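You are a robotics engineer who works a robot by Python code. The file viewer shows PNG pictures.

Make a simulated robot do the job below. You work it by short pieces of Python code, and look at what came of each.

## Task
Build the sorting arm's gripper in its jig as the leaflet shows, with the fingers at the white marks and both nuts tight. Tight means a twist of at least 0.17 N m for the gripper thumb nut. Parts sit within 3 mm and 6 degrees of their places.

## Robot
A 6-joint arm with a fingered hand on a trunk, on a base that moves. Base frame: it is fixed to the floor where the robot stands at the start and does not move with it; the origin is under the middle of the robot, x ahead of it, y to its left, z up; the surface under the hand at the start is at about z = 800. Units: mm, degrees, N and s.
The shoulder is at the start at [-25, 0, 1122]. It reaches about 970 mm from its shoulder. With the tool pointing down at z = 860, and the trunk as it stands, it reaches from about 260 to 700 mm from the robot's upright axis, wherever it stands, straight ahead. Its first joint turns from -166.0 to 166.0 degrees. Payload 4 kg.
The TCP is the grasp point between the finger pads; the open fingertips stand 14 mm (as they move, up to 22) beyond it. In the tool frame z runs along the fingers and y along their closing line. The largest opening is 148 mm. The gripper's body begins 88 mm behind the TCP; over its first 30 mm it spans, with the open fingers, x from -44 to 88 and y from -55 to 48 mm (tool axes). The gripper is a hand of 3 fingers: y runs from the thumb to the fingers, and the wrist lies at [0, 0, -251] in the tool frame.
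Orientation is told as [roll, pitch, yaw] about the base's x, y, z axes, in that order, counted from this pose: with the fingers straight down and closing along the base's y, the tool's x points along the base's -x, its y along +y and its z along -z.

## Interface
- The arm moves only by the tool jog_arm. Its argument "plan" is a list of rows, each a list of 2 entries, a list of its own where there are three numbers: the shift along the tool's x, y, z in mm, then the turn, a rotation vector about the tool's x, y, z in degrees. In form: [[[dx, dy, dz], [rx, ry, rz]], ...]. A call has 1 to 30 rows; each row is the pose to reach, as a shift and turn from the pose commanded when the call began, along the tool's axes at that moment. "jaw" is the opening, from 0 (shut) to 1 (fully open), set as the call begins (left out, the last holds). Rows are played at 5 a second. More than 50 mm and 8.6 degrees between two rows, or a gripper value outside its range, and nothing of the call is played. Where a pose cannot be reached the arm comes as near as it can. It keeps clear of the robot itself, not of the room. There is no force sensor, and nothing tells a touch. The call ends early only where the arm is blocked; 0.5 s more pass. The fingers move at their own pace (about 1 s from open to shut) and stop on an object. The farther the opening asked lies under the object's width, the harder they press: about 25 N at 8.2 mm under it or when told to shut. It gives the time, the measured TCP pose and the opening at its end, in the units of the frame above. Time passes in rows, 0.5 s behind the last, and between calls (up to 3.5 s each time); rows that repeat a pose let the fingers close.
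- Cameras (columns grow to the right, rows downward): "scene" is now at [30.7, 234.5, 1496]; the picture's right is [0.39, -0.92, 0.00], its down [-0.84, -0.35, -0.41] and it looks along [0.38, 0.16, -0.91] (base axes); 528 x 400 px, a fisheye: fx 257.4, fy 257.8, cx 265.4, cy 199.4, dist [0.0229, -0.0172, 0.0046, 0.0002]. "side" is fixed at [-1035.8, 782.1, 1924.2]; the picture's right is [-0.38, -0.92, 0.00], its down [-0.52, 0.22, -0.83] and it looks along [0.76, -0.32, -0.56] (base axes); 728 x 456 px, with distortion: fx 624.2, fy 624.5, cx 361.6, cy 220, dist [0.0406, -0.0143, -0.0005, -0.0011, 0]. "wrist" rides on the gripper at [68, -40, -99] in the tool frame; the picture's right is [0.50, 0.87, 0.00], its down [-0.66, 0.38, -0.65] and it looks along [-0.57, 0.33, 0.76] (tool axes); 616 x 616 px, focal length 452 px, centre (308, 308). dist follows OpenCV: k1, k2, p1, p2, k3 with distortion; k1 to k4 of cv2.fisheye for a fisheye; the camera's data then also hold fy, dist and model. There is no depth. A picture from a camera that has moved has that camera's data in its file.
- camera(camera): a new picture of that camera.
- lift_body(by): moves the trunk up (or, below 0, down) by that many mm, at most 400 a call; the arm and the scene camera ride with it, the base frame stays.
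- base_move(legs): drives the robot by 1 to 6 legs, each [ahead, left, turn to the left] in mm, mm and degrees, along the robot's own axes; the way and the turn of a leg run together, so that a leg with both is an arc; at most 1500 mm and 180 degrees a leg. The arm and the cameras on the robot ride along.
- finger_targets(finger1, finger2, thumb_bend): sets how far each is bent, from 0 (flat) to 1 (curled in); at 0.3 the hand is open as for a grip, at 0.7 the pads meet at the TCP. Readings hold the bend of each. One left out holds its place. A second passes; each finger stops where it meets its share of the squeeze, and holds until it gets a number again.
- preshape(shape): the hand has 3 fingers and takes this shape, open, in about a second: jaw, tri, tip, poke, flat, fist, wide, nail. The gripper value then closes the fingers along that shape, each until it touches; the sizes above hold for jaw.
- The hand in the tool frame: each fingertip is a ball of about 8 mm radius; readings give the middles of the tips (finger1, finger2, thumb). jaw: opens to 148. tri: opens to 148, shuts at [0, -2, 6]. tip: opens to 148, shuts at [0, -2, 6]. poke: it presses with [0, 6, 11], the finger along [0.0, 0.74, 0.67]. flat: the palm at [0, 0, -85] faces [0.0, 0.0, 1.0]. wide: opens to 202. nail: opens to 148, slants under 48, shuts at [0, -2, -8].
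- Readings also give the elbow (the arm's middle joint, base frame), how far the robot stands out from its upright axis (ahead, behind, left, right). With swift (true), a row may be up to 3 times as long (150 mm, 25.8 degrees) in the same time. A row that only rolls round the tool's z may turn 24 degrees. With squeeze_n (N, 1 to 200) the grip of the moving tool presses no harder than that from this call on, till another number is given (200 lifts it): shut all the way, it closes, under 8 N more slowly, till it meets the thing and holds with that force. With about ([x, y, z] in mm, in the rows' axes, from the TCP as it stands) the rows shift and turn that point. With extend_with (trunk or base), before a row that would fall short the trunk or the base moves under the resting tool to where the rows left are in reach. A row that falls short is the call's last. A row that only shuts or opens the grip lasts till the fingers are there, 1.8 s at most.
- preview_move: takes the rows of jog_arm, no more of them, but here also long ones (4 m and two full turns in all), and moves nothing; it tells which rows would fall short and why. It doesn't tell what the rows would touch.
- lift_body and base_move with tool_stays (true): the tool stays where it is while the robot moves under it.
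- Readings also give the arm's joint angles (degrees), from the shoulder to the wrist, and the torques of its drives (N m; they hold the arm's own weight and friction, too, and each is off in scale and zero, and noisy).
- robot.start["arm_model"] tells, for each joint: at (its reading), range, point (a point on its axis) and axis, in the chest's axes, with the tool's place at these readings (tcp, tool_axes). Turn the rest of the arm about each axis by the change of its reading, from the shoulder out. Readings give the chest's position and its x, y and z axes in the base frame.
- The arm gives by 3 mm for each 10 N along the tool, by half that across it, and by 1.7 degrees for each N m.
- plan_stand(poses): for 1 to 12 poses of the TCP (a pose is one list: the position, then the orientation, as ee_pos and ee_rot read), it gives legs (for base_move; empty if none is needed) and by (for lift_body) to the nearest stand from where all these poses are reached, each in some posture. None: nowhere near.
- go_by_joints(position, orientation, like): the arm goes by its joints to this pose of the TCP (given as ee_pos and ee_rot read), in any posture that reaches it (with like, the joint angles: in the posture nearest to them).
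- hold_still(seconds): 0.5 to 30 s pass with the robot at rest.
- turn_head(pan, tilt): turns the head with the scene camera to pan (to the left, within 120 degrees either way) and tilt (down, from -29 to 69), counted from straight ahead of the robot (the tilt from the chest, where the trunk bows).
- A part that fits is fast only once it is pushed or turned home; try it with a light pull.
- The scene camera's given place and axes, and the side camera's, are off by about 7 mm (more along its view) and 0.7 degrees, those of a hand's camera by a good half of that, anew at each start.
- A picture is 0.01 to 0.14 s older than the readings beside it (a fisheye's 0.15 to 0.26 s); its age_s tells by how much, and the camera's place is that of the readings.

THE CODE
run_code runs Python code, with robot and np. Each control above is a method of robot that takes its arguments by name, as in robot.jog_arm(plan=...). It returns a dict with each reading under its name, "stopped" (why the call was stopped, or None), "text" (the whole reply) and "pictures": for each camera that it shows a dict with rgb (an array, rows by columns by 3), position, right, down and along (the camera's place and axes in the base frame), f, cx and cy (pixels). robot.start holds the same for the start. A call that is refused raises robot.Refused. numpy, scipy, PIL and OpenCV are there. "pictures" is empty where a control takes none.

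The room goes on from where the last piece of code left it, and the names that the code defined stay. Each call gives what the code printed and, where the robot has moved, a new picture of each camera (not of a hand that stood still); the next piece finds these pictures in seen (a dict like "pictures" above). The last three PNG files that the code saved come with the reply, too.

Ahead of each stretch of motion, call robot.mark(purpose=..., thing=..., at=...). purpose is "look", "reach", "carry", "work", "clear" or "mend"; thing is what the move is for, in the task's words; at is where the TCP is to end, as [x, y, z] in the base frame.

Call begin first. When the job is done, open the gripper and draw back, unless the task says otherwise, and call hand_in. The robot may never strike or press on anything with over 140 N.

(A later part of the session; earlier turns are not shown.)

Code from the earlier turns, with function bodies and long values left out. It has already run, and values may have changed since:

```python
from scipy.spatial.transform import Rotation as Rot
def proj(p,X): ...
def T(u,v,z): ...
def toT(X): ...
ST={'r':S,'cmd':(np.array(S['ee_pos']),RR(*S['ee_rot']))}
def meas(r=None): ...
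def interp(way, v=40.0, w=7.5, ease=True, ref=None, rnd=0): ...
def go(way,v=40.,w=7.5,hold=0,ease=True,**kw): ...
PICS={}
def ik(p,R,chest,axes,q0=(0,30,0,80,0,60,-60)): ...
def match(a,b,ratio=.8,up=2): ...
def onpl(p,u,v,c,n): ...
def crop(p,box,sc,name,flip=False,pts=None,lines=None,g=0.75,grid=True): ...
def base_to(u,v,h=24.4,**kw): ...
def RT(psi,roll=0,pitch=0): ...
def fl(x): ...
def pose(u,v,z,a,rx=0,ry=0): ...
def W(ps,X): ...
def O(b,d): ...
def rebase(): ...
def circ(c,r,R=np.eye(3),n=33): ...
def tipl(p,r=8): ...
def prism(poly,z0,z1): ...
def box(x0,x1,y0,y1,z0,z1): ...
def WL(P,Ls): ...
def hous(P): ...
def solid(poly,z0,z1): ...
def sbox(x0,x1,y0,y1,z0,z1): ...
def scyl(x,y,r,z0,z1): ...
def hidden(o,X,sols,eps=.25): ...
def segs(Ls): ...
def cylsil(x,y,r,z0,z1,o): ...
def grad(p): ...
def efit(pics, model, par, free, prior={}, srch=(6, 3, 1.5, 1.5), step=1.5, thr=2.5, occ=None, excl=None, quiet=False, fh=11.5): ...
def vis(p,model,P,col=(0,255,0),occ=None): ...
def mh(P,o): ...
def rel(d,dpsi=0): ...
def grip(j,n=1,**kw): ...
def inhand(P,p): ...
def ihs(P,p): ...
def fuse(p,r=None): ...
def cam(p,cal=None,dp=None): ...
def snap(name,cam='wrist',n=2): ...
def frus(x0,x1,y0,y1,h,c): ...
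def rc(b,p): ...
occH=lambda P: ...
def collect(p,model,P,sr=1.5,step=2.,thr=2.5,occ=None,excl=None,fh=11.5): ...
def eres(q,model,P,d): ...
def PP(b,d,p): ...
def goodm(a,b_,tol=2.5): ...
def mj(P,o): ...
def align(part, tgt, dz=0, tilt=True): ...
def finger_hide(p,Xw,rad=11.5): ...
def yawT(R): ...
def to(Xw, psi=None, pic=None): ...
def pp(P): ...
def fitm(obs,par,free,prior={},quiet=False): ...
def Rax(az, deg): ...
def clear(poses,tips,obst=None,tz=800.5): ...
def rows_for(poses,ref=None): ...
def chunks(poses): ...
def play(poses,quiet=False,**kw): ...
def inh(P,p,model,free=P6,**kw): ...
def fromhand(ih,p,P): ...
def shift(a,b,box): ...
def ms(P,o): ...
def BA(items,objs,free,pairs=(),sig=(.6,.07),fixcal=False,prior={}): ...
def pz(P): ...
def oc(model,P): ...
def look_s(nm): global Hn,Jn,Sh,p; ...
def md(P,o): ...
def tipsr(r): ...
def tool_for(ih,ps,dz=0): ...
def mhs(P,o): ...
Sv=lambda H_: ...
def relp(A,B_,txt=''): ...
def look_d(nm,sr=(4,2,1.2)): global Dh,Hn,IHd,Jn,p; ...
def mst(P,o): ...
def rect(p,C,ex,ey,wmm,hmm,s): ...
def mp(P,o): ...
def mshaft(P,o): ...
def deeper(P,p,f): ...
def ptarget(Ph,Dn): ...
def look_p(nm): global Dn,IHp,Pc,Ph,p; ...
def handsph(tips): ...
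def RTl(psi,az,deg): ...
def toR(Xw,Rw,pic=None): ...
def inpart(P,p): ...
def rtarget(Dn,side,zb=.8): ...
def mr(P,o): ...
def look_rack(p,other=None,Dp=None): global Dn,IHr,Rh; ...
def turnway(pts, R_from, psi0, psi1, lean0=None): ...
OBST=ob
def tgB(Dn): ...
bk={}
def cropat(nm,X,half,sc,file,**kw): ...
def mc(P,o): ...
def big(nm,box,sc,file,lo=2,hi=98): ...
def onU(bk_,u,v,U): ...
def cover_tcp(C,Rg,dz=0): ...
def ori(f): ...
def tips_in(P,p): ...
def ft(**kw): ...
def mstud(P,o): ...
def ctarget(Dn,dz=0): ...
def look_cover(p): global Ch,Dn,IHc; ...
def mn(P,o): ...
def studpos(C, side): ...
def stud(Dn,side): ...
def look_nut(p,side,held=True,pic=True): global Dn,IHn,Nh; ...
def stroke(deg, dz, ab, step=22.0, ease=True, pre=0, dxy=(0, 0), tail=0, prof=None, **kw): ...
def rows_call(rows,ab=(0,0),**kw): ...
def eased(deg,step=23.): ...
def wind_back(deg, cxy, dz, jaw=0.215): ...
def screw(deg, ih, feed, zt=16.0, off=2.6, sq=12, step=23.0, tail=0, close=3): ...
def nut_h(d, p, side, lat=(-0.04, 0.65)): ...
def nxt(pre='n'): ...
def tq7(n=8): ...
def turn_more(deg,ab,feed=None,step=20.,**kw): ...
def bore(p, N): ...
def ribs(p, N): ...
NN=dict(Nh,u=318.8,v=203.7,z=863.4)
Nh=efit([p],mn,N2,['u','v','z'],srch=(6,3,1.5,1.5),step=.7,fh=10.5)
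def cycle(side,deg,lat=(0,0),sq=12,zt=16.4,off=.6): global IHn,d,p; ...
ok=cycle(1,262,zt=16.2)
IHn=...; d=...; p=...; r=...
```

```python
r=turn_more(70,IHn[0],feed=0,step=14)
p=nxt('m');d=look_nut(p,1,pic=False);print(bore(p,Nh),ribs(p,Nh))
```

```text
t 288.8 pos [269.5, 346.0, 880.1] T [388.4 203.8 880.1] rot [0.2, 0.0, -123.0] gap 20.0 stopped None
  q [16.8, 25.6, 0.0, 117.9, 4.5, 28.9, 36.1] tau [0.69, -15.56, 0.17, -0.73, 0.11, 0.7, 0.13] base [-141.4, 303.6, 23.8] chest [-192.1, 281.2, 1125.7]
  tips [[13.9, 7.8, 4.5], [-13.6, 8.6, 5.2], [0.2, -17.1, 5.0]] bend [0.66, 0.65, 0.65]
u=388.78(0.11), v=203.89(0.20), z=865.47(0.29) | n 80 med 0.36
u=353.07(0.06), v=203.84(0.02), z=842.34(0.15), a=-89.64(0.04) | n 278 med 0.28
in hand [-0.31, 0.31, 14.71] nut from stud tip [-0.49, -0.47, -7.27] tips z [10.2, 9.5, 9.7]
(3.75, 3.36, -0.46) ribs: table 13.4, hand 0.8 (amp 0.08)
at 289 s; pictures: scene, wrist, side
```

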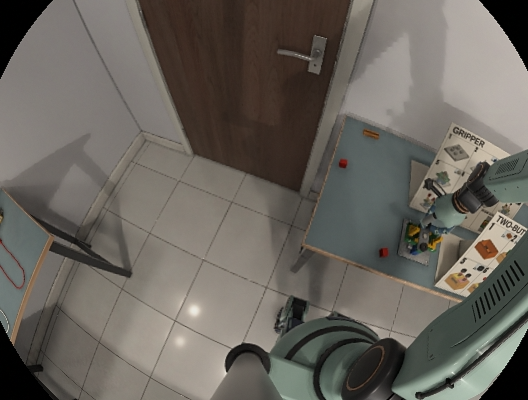

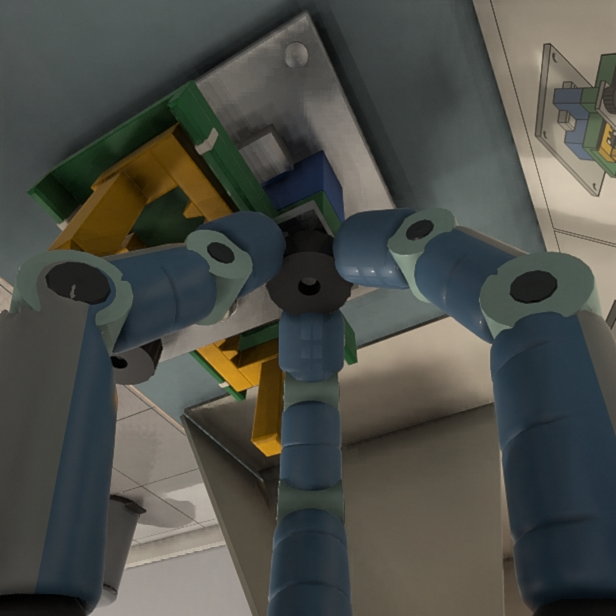

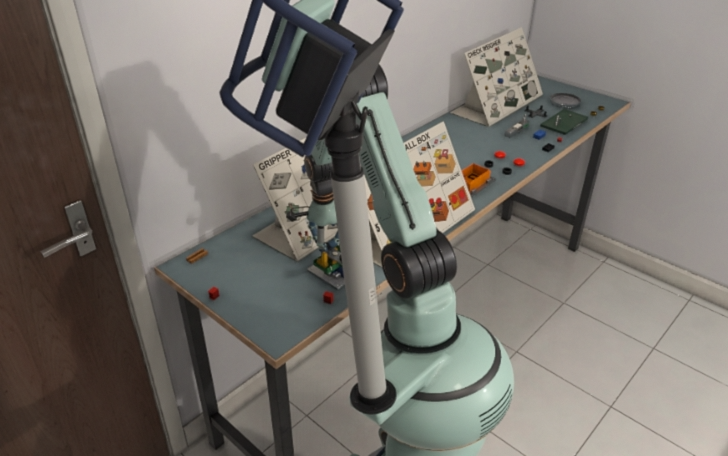

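```python
r=turn_more(46,IHn[0],feed=-.2,step=12)
p=nxt('m');d=look_nut(p,1,pic=False);print(bore(p,Nh),ribs(p,Nh))
```

```text
t 290.4 pos [271.3, 346.4, 879.2] T [390.2 203.4 879.2] rot [-0.2, 0.3, -168.3] gap 19.9 stopped None
  q [17.0, 25.7, 0.0, 117.8, 5.1, 28.7, 80.7] tau [0.87, -15.47, 0.23, -1.89, 0.19, 0.5, 0.23] base [-141.4, 303.6, 23.8] chest [-192.3, 281.2, 1125.7]
  tips [[15.6, 6.8, 5.7], [-13.7, 10.3, 5.1], [0.1, -16.1, 5.3]] bend [0.66, 0.66, 0.65]
u=389.83(0.18), v=203.48(0.08), z=865.08(0.27) | n 81 med 0.36
u=354.55(0.10), v=203.24(0.08), z=842.39(0.16), a=-89.76(0.11) | n 120 med 0.27
in hand [-0.24, -0.0, 14.73] nut from stud tip [-0.92, -0.21, -7.7] tips z [9.1, 9.5, 9.5]
(3.78, 3.3, -0.48) ribs: table 14.5, hand 7.2 (amp 0.09)
at 290 s; pictures: scene, wrist, side
```

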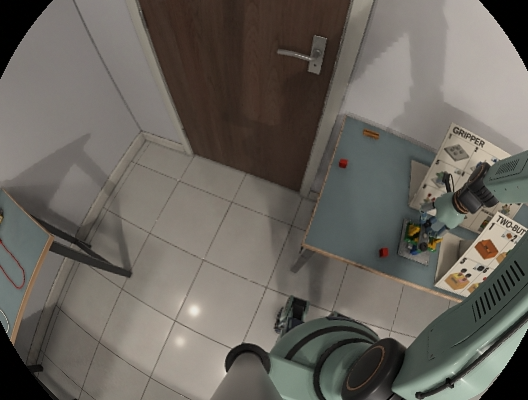

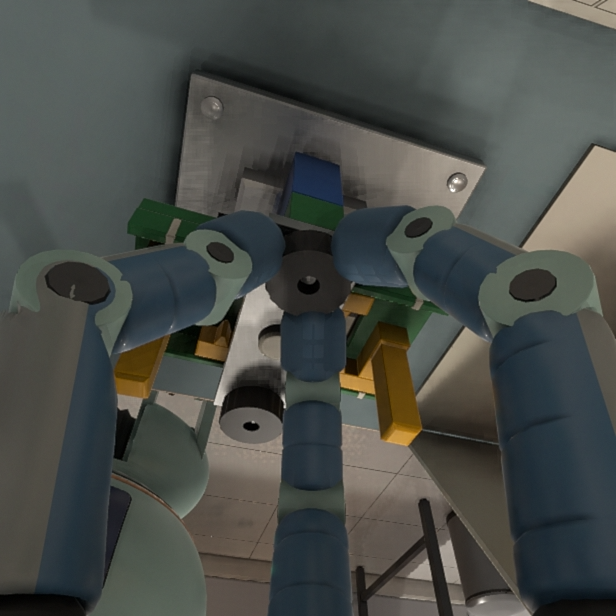

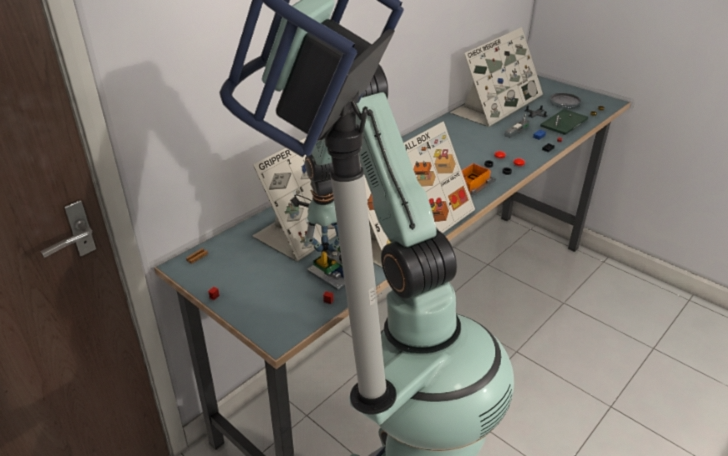

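```python
r=turn_more(32,IHn[0],feed=-.3,step=11)
p=nxt('m');d=look_nut(p,1,pic=False);print(bore(p,Nh),ribs(p,Nh))
```

```text
t 291.7 pos [271.7, 346.5, 878.8] T [390.6 203.3 878.8] rot [-0.4, 0.1, 159.5] gap 20.3 stopped None
  q [17.1, 25.9, 0.0, 117.6, 5.4, 28.9, 112.4] tau [0.9, -16.67, 0.36, -2.67, 0.25, 0.27, 0.28] base [-141.4, 303.6, 23.8] chest [-192.3, 281.1, 1125.7]
  tips [[14.2, 7.3, 4.9], [-13.7, 10.3, 5.1], [0.0, -16.0, 5.6]] bend [0.66, 0.66, 0.65]
u=389.82(0.22), v=203.93(0.10), z=864.30(0.31) | n 77 med 0.37
u=353.83(0.10), v=203.85(0.07), z=841.70(0.16), a=-90.48(0.07) | n 116 med 0.33
in hand [-0.32, 0.25, 14.84] nut from stud tip [-0.21, 0.09, -7.8] tips z [9.9, 9.6, 9.4]
(3.55, 3.3, -0.32) ribs: table 4.9, hand 9.7 (amp 0.10)
at 292 s; pictures: scene, wrist, side
```

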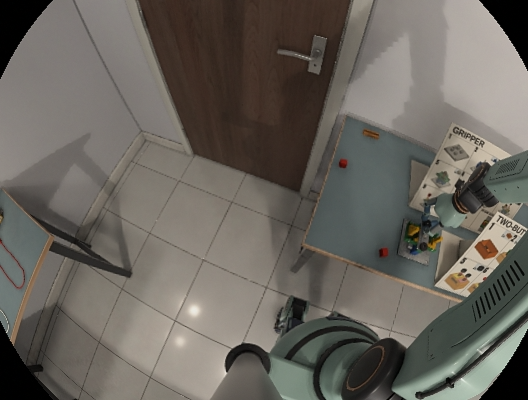

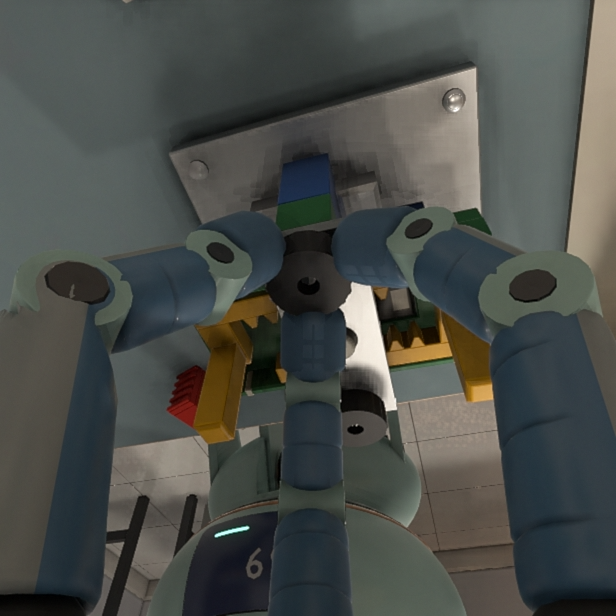

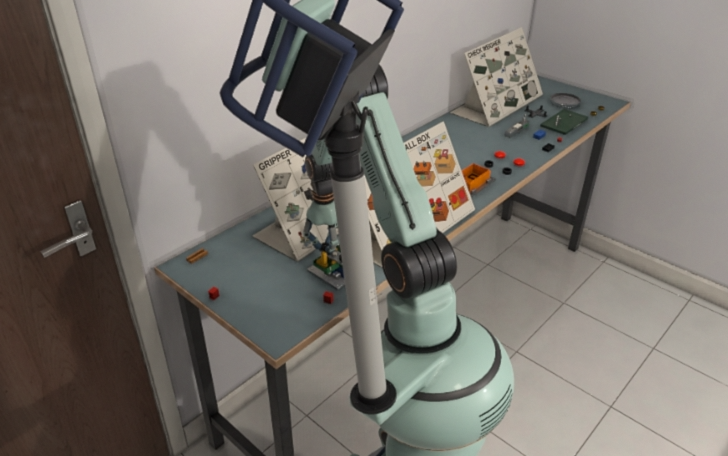

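```python
r=rows_call([(np.zeros(3),np.array([0,0,10*f])) for f in(.5,1)],IHn[0][:2])
p=nxt('m');d=look_nut(p,1,pic=False);print(bore(p,Nh),ribs(p,Nh))
for lab,X in(('padB',T(287,303,812)),('padA',T(514,498,812))):
    out=[]
    for nm,q_ in PICS.items():
        if 'ee' not in q_ or q_.get('model') or q_['rgb'].shape[0]!=616: continue
        q=cam(q_);dd=X-q['position'];uv=proj(q,X[None])[0]
        if dd@q['along']>0 and 25<uv[0]<590 and 25<uv[1]<590 and not finger_hide(q_,X[None],14)[0]:
            out.append((round(np.linalg.norm(dd)),nm,np.round(uv).astype(int).tolist(),round(np.degrees(np.arctan2(*toT(-dd)[1::-1])))))
    print(lab,sorted(out)[:18])
```

```text
t 292.5 pos [271.6, 346.6, 879.0] T [390.5 203.4 879. ] rot [-0.4, 0.4, 149.7] gap 20.2 stopped None
  q [17.0, 25.7, 0.0, 117.9, 4.9, 28.5, 123.1] tau [0.39, -16.91, 0.36, -2.9, 0.32, 0.07, 0.31] base [-141.4, 303.6, 23.8] chest [-192.3, 281.1, 1125.6]
  tips [[14.2, 7.3, 4.9], [-13.7, 9.3, 5.3], [0.0, -16.0, 5.6]] bend [0.66, 0.66, 0.65]
u=389.38(0.20), v=203.96(0.11), z=864.38(0.31) | n 77 med 0.37
u=353.50(0.07), v=203.86(0.04), z=841.83(0.12), a=-90.48(0.07) | n 119 med 0.23
in hand [-0.32, 0.27, 14.95] nut from stud tip [-0.33, 0.11, -7.85] tips z [10.1, 9.5, 9.5]
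(3.74, 3.32, -0.42) ribs: table 14.6, hand 9.5 (amp 0.11)
padB [(234, 'a1', [28, 192], -22), (234, 'j8', [31, 183], -24), (241, 'v13', [37, 182], -24), (248, 'n8', [252, 354], -64), (253, 'j2', [44, 164], -24), (266, 's9', [286, 284], -36), (272, 'm21', [188, 389], -34), (274, 'm22', [229, 401], -37)]
padA [(217, 'v4', [177, 458], -10), (217, 'v5', [177, 458], -10), (226, 'v3', [184, 423], -10), (427, 'm13', [436, 522], -117), (427, 'm15', [434, 520], -117), (428, 'm11', [436, 520], -117), (428, 'm17', [433, 523], -117), (429, 'm7', [436, 521], -117), (430, 'm9', [435, 519], -117), (431, 'm6', [435, 515], -117), (432, 'm5', [434, 515], -117), (439, 'm4', [432, 488], -117), (462, 'n13', [251, 545], -122), (464, 'n11', [251, 545], -122), (465, 'n9', [252, 542], -122)]
at 293 s; pictures: scene, wrist, side
```

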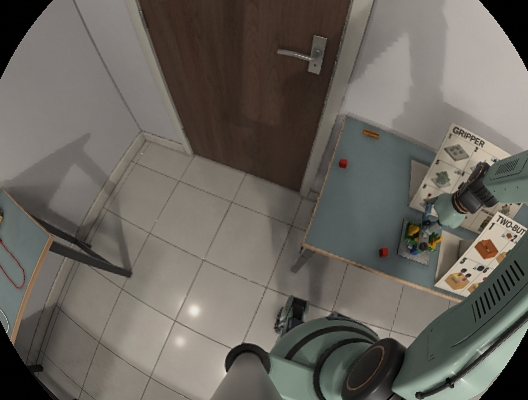

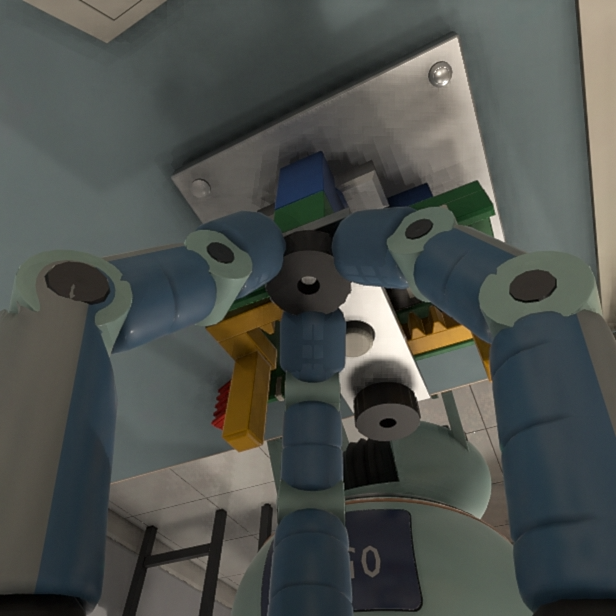

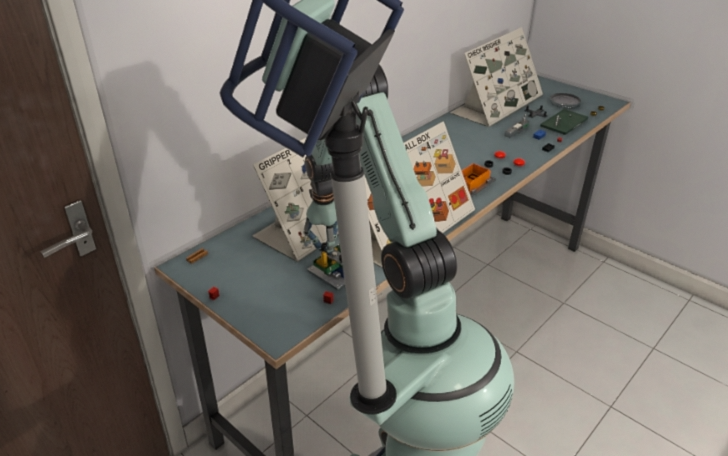

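```python
XB=T(287,303,812)
bk['n10']=cropat('n10',XB,50,9,'a.png',g=.6);bk['n11']=cropat('n11',XB,50,9,'b.png',g=.6);bk['v13']=cropat('v13',XB,50,9,'c.png',g=.6)
for nm in('n10','n11','v13'): print(nm,np.round(toT(cam(PICS[nm])['position'])))
```

```text
n10 [384. 159. 981.]
n11 [285. 131. 981.]
v13 [ 425.  242. 1001.]
at 293 s; pictures: a.png, b.png, c.png
```

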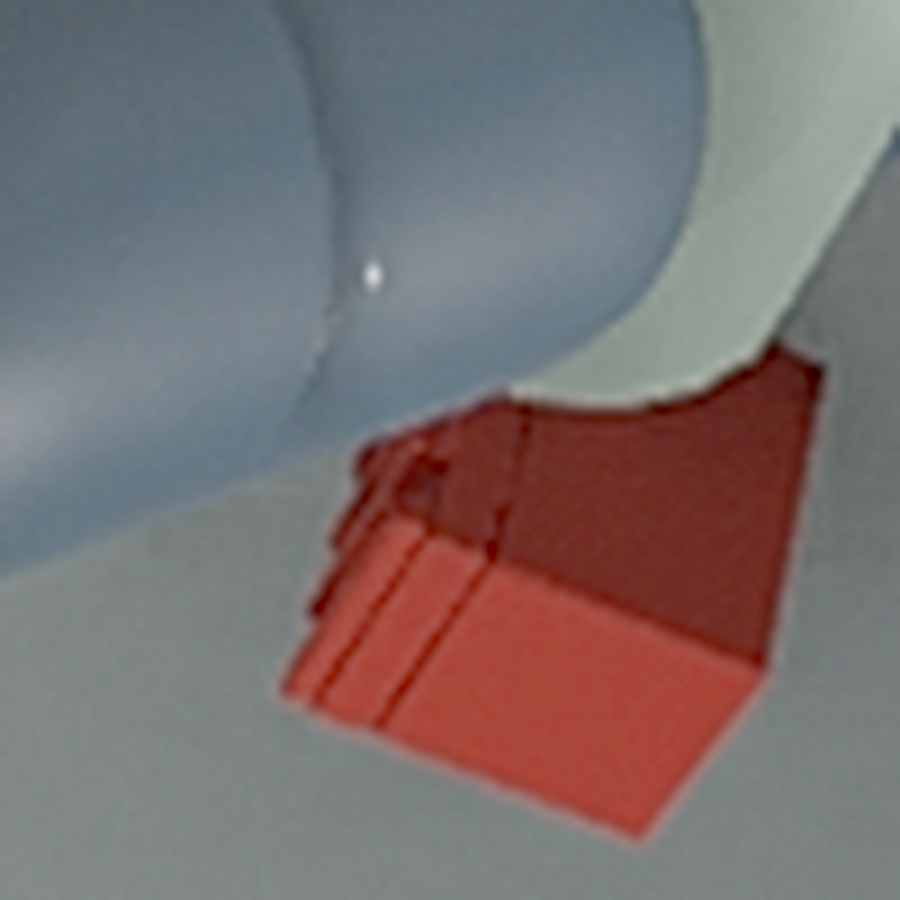

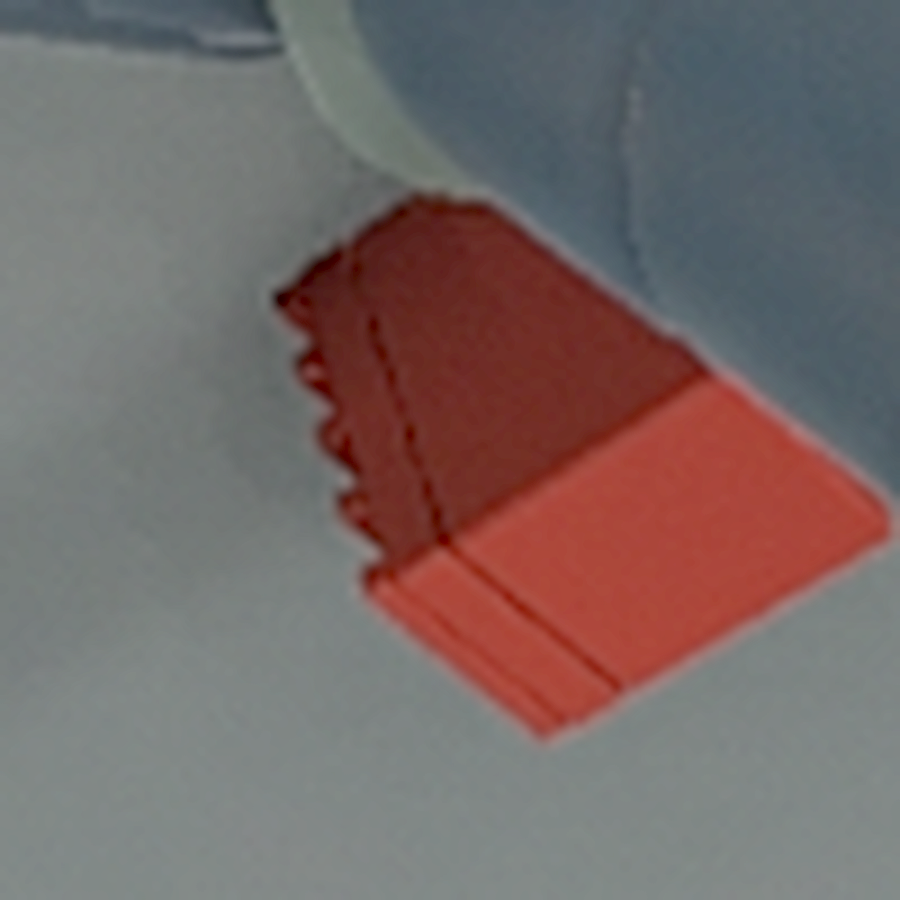

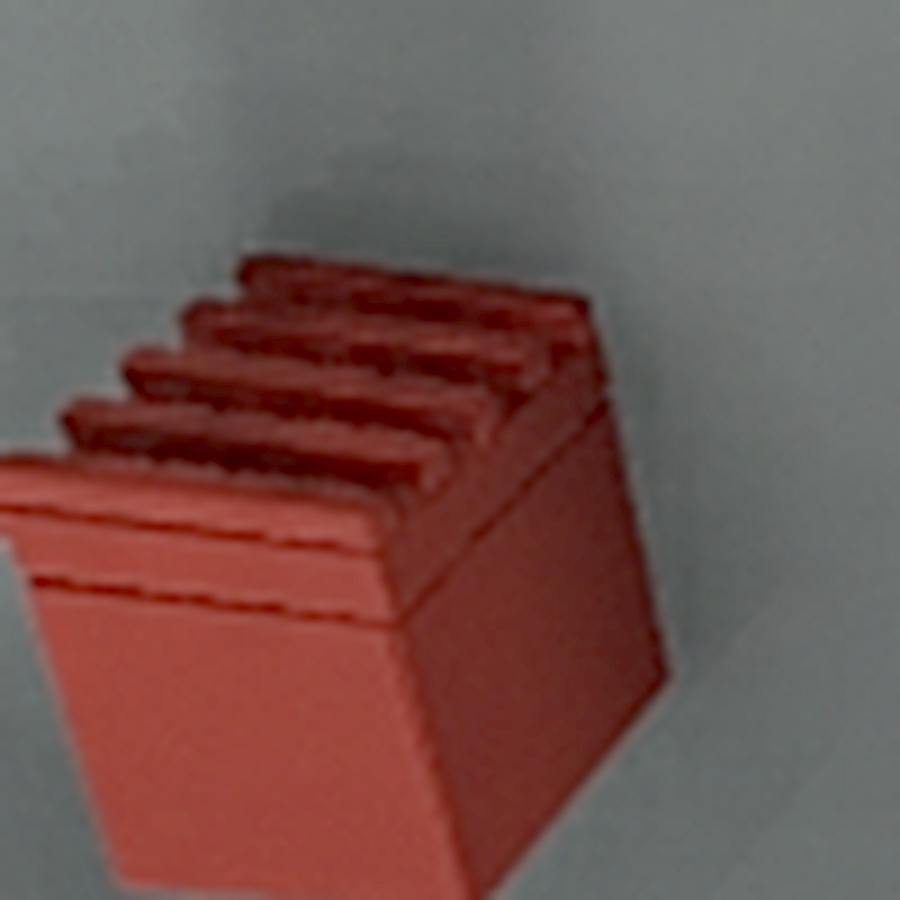

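```python
XA=T(514,498,812)
bk['v3']=cropat('v3',XA,55,8,'a.png',g=.6)
crop(cam(PICS['m19']),(380,280,510,430),7,'b.png',g=.8,flip=True)
crop(cam(PICS['n19']),(170,400,490,616),3.6,'c.png',g=.8,flip=True)
```

```text
at 293 s; pictures: a.png, b.png, c.png
```

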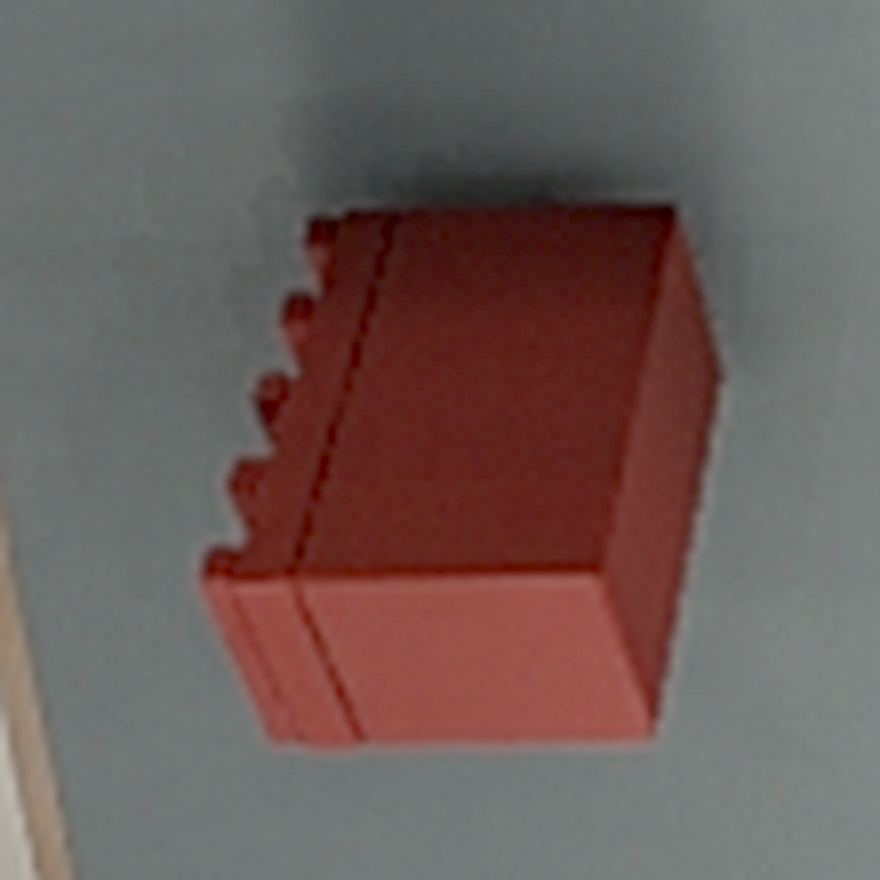

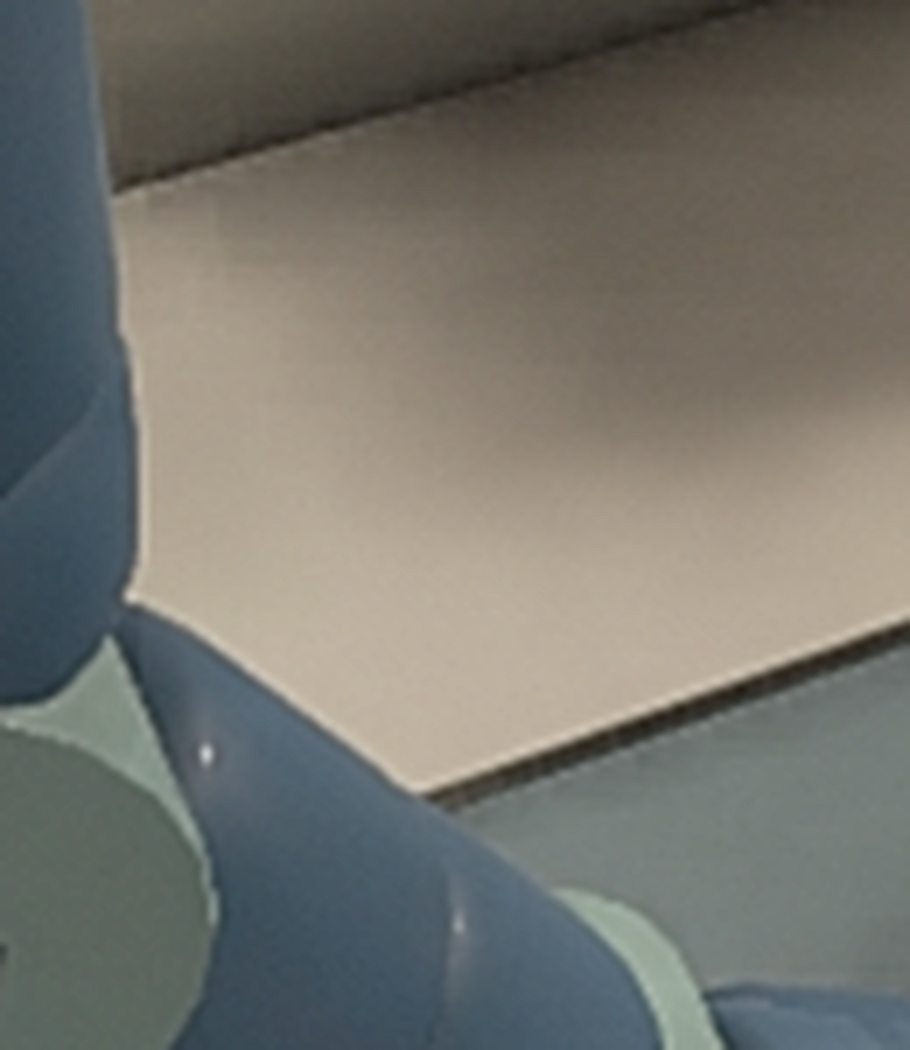

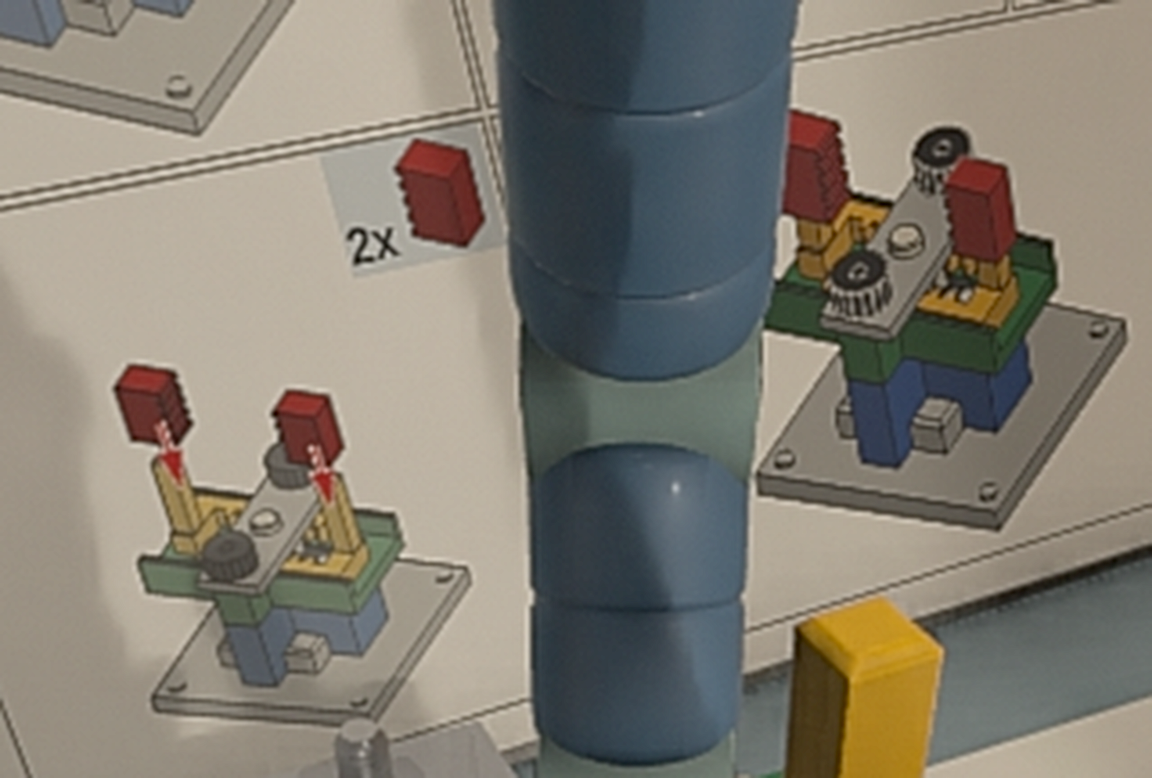

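```python
def mpad(P,o):
    b,w,h,x1,x2,tr=[P[k] for k in 'b w h x1 x2 tr'.split()]
    Ls=box(-b,b,-w,w,0,h)
    for z in(0,h): Ls.append(np.array([[b,-w,z],[x1,-w,z],[x1,w,z],[b,w,z]]))
    sol=[sbox(-b,x1,-w,w,0,h)]
    for k in range(5):
        z1=h-k*P['pr'];z0=z1-tr;sol.append(sbox(x1-.5,x2,-w,w,z0,z1))
        Ls+=[np.array([[x1,-w,z],[x2,-w,z],[x2,w,z],[x1,w,z]]) for z in(z0,z1)]+[np.array([[x2,y,z0],[x2,y,z1]]) for y in(-w,w)]
    return Ls,sol
oB=PP(bk['n11'],{'(b,-w,h)':(445,541),'(x2,-w,h)':(368,595),'(b,w,h)':(624,690),'(x2,w,h)':(547,742),'(b,-w,0)':(350,243)},PICS['n11'])
oB+=PP(bk['n10'],{'(b,-w,h)':(495,558),'(-b,-w,h)':(772,670),'(-b,w,h)':(641,846),'(b,w,h)':(377,731),'(x2,w,h)':(283,692),'(x2,-w,h)':(398,512),'(-b,-w,0)':(826,372)},PICS['n10'])
oB+=PP(bk['v13'],{'(b,-w,h)':(397,628),'(x2,-w,h)':(375,508),'(b,w,h)':(28,580),'(-b,w,h)':(120,885),'(b,-w,0)':(612,397),'(-b,-w,0)':(672,678)},PICS['v13'])
PB=fitm(oB,dict(u=287,v=303,z=800.3,a=30,b=8.3,w=8.3,h=25,x1=12.3,x2=14.3,tr=2,pr=6,rx=0,ry=0),['u','v','z','a','b','w','h','x2'])
oA=PP(bk['v3'],{'(b,-w,h)':(294,575),'(-b,-w,h)':(602,570),'(-b,w,h)':(657,743),'(b,w,h)':(363,745),'(x2,-w,h)':(204,577),'(x2,w,h)':(272,742),'(b,-w,0)':(397,210),'(-b,-w,0)':(675,205),'(-b,w,0)':(724,375)},PICS['v3'])
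PA=fitm(oA,dict(PB,u=514,v=498,z=800.3,a=90),['u','v','a','b','w','h','x2'])
PB['pr']=(PB['h']-3)/4;PB['x1']=PB['x2']-2
items=[]
for nm in ['n10','n11','v13','n8','s9','n17','j2']:
    Q=efit([PICS[nm]],mpad,PB,['u','v'],srch=(4,2,1.5),step=1,quiet=True)
    items.append((nm,'s+B',mpad,collect(PICS[nm],mpad,Q,sr=1.5,step=1)))
PA=dict(PB,u=PA['u'],v=PA['v'],a=PA['a'])
for nm in ['v3','v5','m4']:
    Q=efit([PICS[nm]],mpad,PA,['u','v'],srch=(4,2,1.5),step=1,quiet=True)
    items.append((nm,'s+A',mpad,collect(PICS[nm],mpad,Q,sr=1.5,step=1)))
sh={k:PB[k] for k in 'b w h x1 x2 tr pr z rx ry'.split()}
cal_,dp_,Os=BA(items,{'s':sh,'A':{k:PA[k] for k in 'uva'},'B':{k:PB[k] for k in 'uva'}},{'s':['b','w','h','x1','x2','tr','pr','z'],'A':['u','v','a'],'B':['u','v','a']},fixcal=True,prior={('s','z'):(800.3,.3)})
PA=dict(Os['s'],**Os['A']);PB=dict(Os['s'],**Os['B'])
cropat('v3',XA,55,8,'a.png',g=.6,lines=vis(PICS['v3'],mpad,PA));cropat('v13',XB,50,9,'c.png',g=.6,lines=vis(PICS['v13'],mpad,PB))
```

```text
u=278.15(0.22), v=299.73(0.22), z=800.05(0.69), a=21.93(0.68), b=8.25(0.17), w=8.33(0.16), h=25.26(0.65), x2=13.59(0.28) rms 0.78 worst [(13, 2.7), (7, 1.8), (11, 1.8)]
u=513.57(0.11), v=493.52(0.05), a=100.21(0.23), b=8.45(0.04), w=8.35(0.07), h=25.29(0.09), x2=13.51(0.10) rms 0.23 worst [(2, 0.5), (5, 0.5), (7, 0.5)]
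cal [-0.56, 0.57, -0.8, 0.29, 0.14, 0.15] [0.0, 0.0, 0.0, 0.0, 0.0, 0.0] cost 158.9 2419 max dp 0.67
s.b=8.33(0.03), s.w=8.21(0.03), s.h=25.40(0.08), s.x1=11.95(0.08), s.x2=13.63(0.04), s.tr=2.45(0.08), s.pr=5.68(0.03), s.z=800.48(0.24), A.u=513.58(0.48), A.v=493.65(0.41), A.a=100.37(0.21), B.u=278.29(0.29), B.v=299.75(0.31), B.a=22.04(0.16)
at 293 s; pictures: a.png, c.png
```

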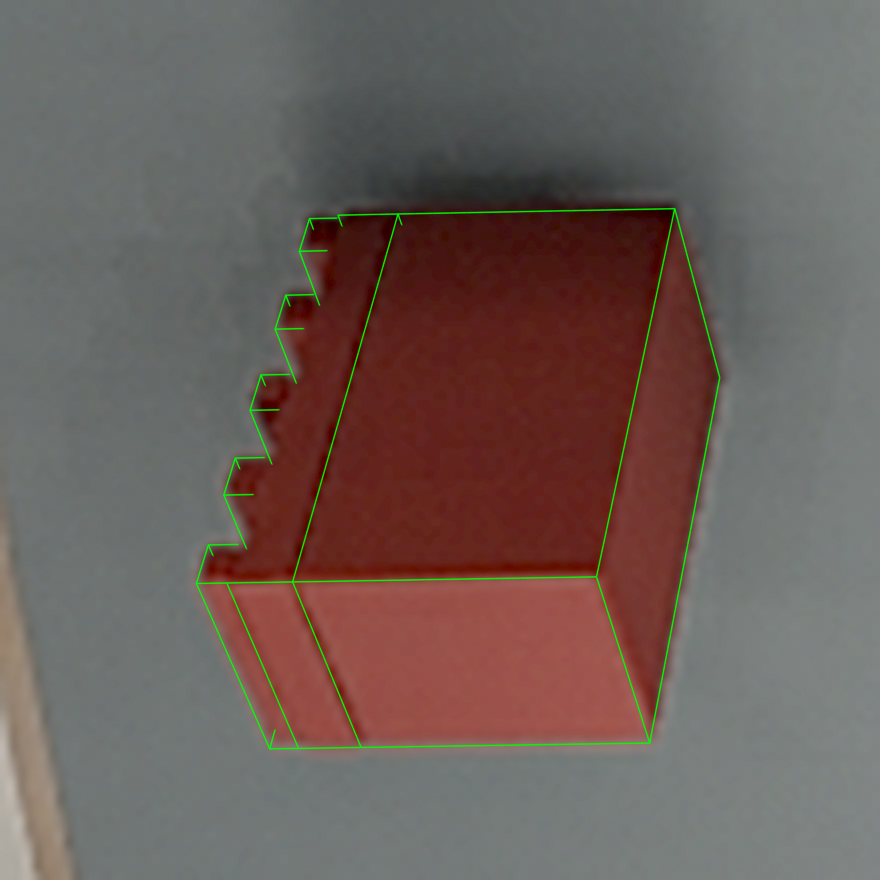

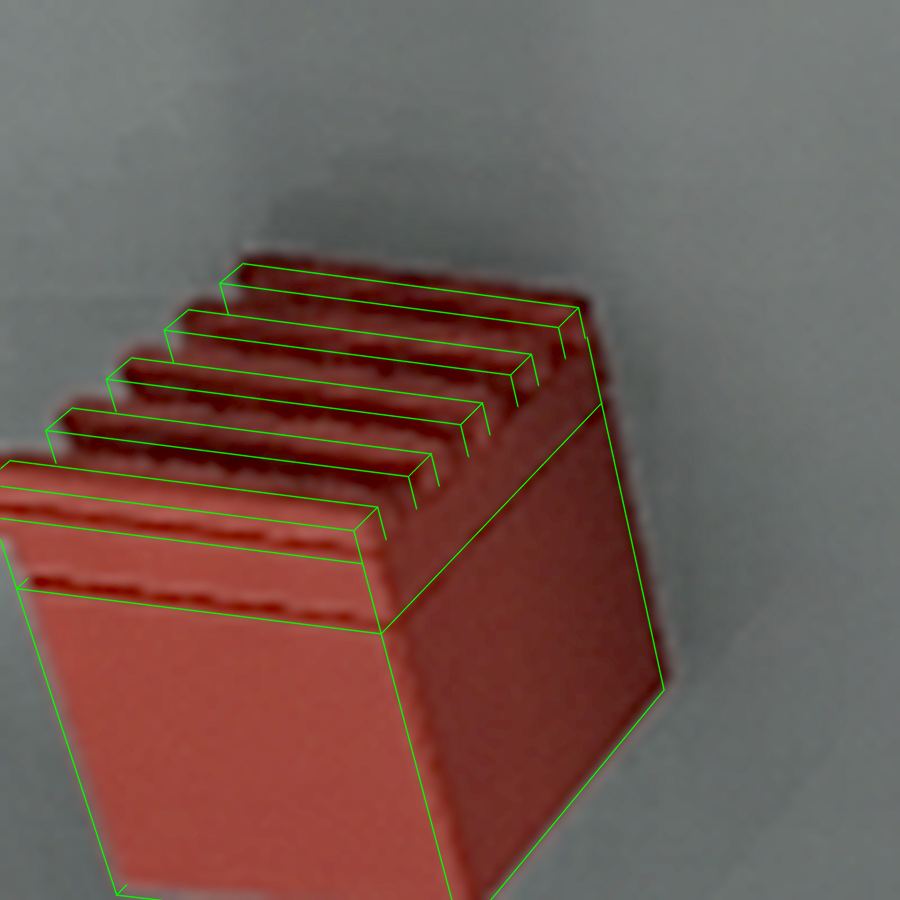

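```python
NF=dict(Nh,u=389.8,v=203.9,z=863.4);NOCC=oc(mn,NN)+oc(mn,NF);HELD=None;OBST['nutF']=(389.8,203.9,12.5,876.5)
OBST['padA']=(513.2,496,14,826);OBST['padB']=(280.7,300.7,14,826)
e=toT(meas()[0])
robot.mark(purpose='clear',thing='gripper thumb nut',at=T(e[0]+2,e[1]+4,e[2]+40).tolist())
r=play([ST['cmd'],rel((0,0,3))]+interp([rel((0,0,18)),rel((2,4,40))],v=14,ease=False),jaw=0.205,squeeze_n=12)
p=nxt('m');Nh=NF;NOCC=oc(mn,NN);d=look_nut(p,1,held=False,pic=False);NOCC=oc(mn,NN)+oc(mn,NF)
crop(cam(p),(130,60,530,440),2.8,'a.png')
def pad_grip(P,ysign,lean=0,az=0,zt=16.):
    # finger2 alone on the pad's side ysign, thumb and finger1 on the opposite corners
    psi=(P['a']+90*ysign-30+90)%360-90;psi=psi-360 if psi>60 else psi
    Rg=RTl(psi,az,lean);return W(pp(dict(P,rx=0,ry=0)),(2.3,-3.6*ysign,zt))[0]-Rg@[0,0,5.6],Rg,psi
Xg,Rg,psi1=pad_grip(PA,1,4,PA['a']);g=toT(Xg);print(g,psi1)
psi0=yawT(ST['cmd'][1])
L0=Rot.from_matrix(ST['cmd'][1]@RT(psi0).T).as_rotvec();L1=Rot.from_matrix(Rg@RT(psi1).T).as_rotvec()
way=[(T(u,v,z),ori(f)) for u,v,z,f in[(408,270,925,.2),(465,395,900,.65),(508,478,868,.95),(g[0],g[1],850,1)]]
ps=interp(way,v=38,w=8);print(len(ps),psi0)
clear(ps,tipsr(31))
robot.mark(purpose='reach',thing='gripper pad',at=Xg.tolist())
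r=play(ps,jaw=0.31)
p=snap('p1');ST['pic']=p
P1=efit([p],mpad,PA,['u','v','a'],srch=(10,5,2,1.5),step=1)
P1z=efit([p],mpad,P1,['u','v','z','a'],srch=(2,1.5),step=1)
cropat('p1',XA,70,7,'b.png',lines=vis(p,mpad,P1z),g=.6)
```

```text
t 294.6 pos [270.7, 349.8, 921.9] T [391.  206.7 921.9] rot [-0.3, 0.5, 149.2] gap 31.2 stopped None
  q [16.7, 20.6, 0.0, 117.2, 4.0, 34.3, 124.7] tau [0.29, -15.14, 0.31, -3.19, 0.15, 0.22, 0.0] base [-141.5, 303.6, 23.8] chest [-192.5, 281.1, 1125.6]
  tips [[19.7, 11.0, 6.5], [-20.1, 11.1, 5.5], [0.1, -23.0, 5.6]] bend [0.62, 0.62, 0.62]
u=390.38(0.15), v=203.42(0.07), z=864.00(0.34) | n 165 med 0.28
u=353.87(0.10), v=203.45(0.05), z=841.19(0.24), a=-90.08(0.09) | n 155 med 0.27
in hand [1.76, 3.18, 57.61] nut from stud tip [0.31, -0.28, -7.58] tips z [51.2, 51.9, 52.2]
[516.6 496.9 822.1] -199.6329530865084
10 -234.9814152829771
{'table': (31.6, 9), 'padA': (12.5, 9), 'studF': (36.1, 0), 'postA': (43.5, 0), 'postB': (11.2, 0), 'nutN': (51.2, 0), 'nutF': (29.6, 0), 'leafG': (56.7, 2)}
t 297.1 pos [264.8, 670.3, 851.6] T [518.1 501.  851.6] rot [3.6, 2.0, -175.1] gap 46.5 stopped None
  q [-19.5, 43.1, 0.0, 87.1, -9.6, 43.5, 135.3] tau [-1.43, -21.49, 0.3, -3.4, 0.0, 0.16, -0.01] base [-141.4, 303.6, 23.8] chest [-192.4, 281.0, 1125.7]
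  tips [[26.9, 14.9, 6.4], [-26.6, 14.6, 6.5], [1.1, -31.1, 6.1]] bend [0.58, 0.58, 0.57]
u=513.91(0.05), v=493.80(0.02), a=100.36(0.18) | n 346 med 0.33
u=514.57(0.13), v=493.95(0.04), z=801.61(0.22), a=100.60(0.17) | n 348 med 0.26
at 297 s; pictures: scene, wrist, side, a.png, b.png
```

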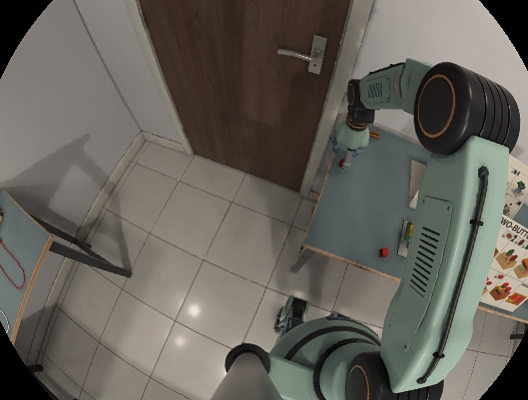

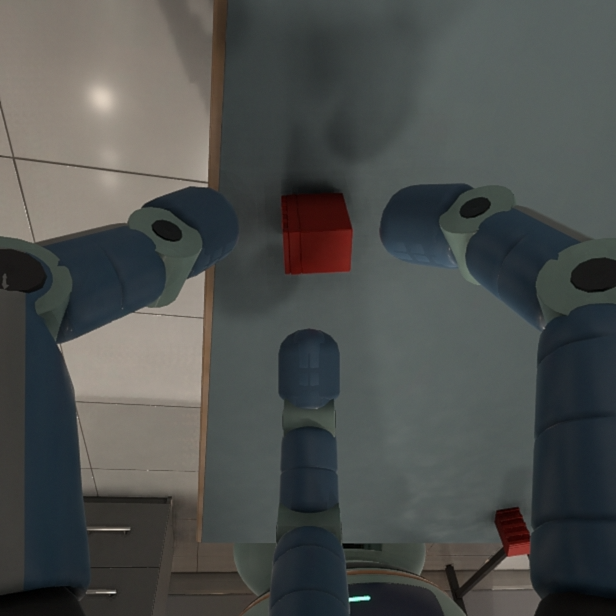

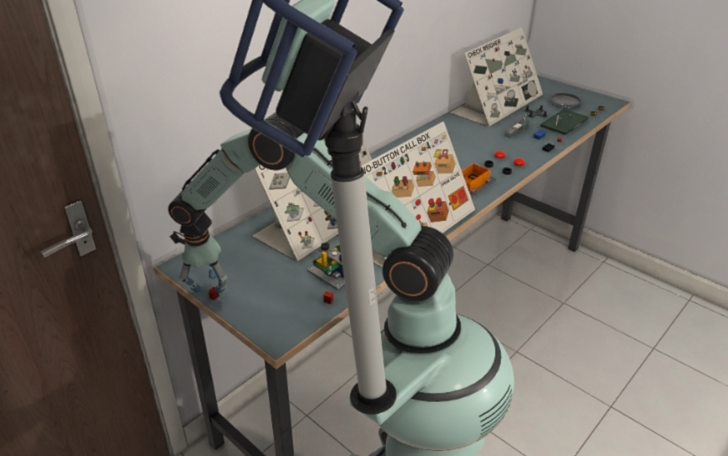

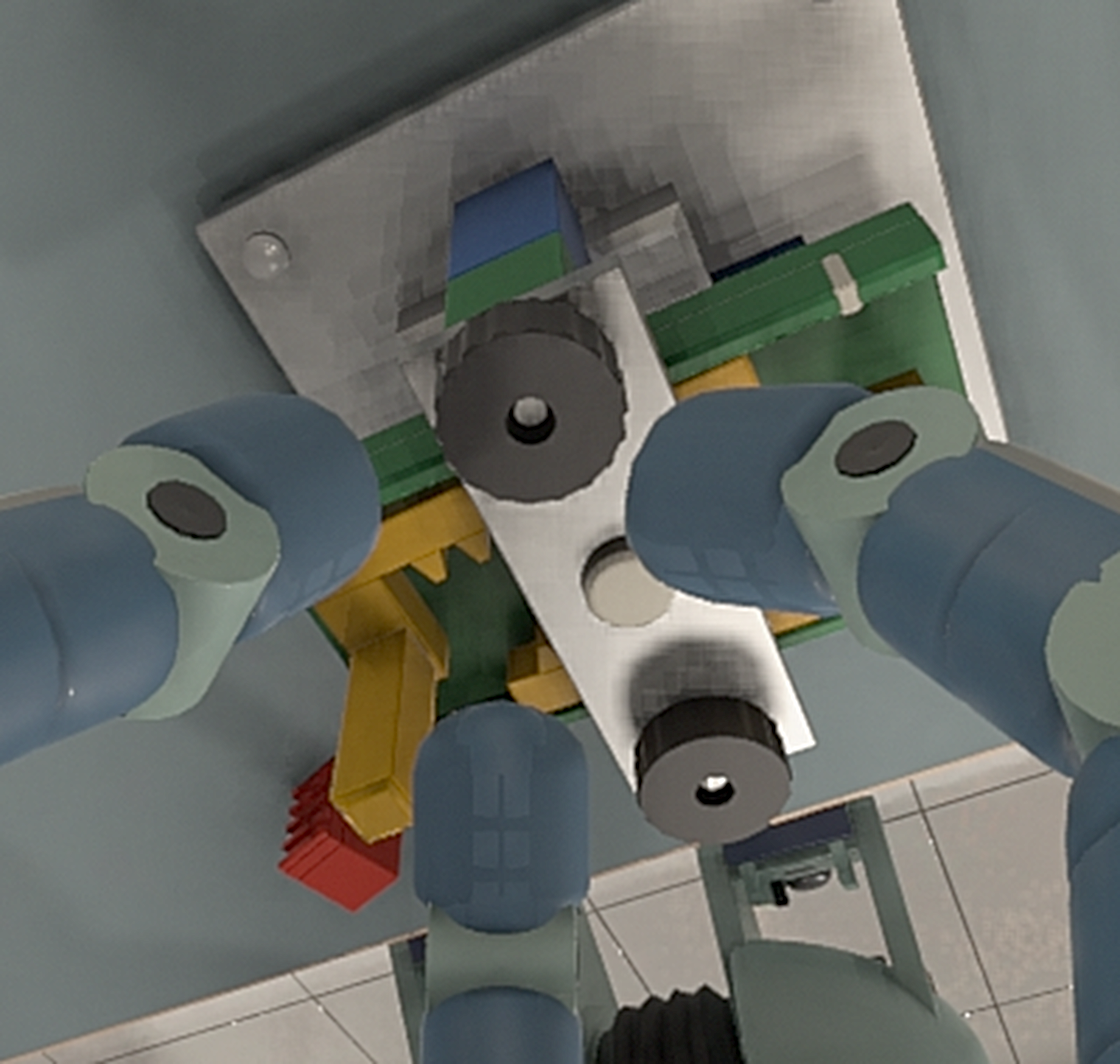

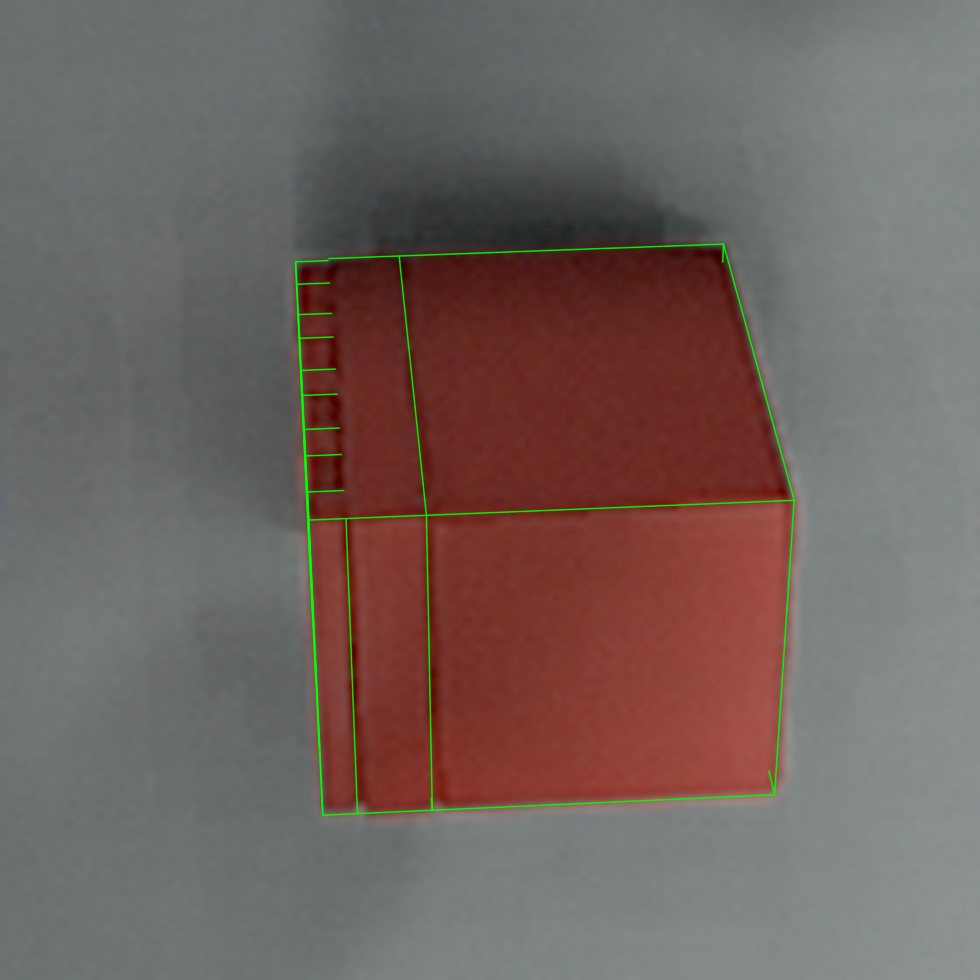

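```python
Xg,Rg,psi1=pad_grip(P1,1,4,P1['a'])
go([toR(Xg+[0,0,18],Rg),toR(Xg,Rg)],v=11)
p=snap('p2');ST['pic']=p
P2=efit([p],mpad,P1,['u','v','z','a'],srch=(6,3,1.5,1.5),step=1)
print(inpart(P2,p),tips_in(P2,p).tolist())
cropat('p2',XA,110,4.5,'b.png',lines=vis(p,mpad,P2)+tipl(p),g=.6)
```

```text
t 298.3 pos [266.1, 661.3, 821.3] T [515.5 492.3 821.3] rot [3.5, 2.0, -175.1] gap 46.5 stopped None
  q [-18.5, 45.7, 0.0, 87.9, -10.1, 39.9, 135.0] tau [-2.18, -20.9, 0.25, -3.31, 0.02, 0.14, 0.06] base [-141.4, 303.6, 23.8] chest [-192.4, 281.1, 1125.7]
  tips [[26.9, 14.9, 6.4], [-26.6, 14.6, 6.5], [1.1, -31.1, 6.1]] bend [0.58, 0.58, 0.57]
u=515.07(0.13), v=494.25(0.03), z=802.15(0.17), a=101.06(0.20) | n 243 med 0.36
[-2.  -0.3 13.5] [[-28.5, -15.9, 14.4], [-1.1, 30.0, 12.4], [24.1, -17.1, 11.1]]
at 298 s; pictures: scene, wrist, side, b.png
```

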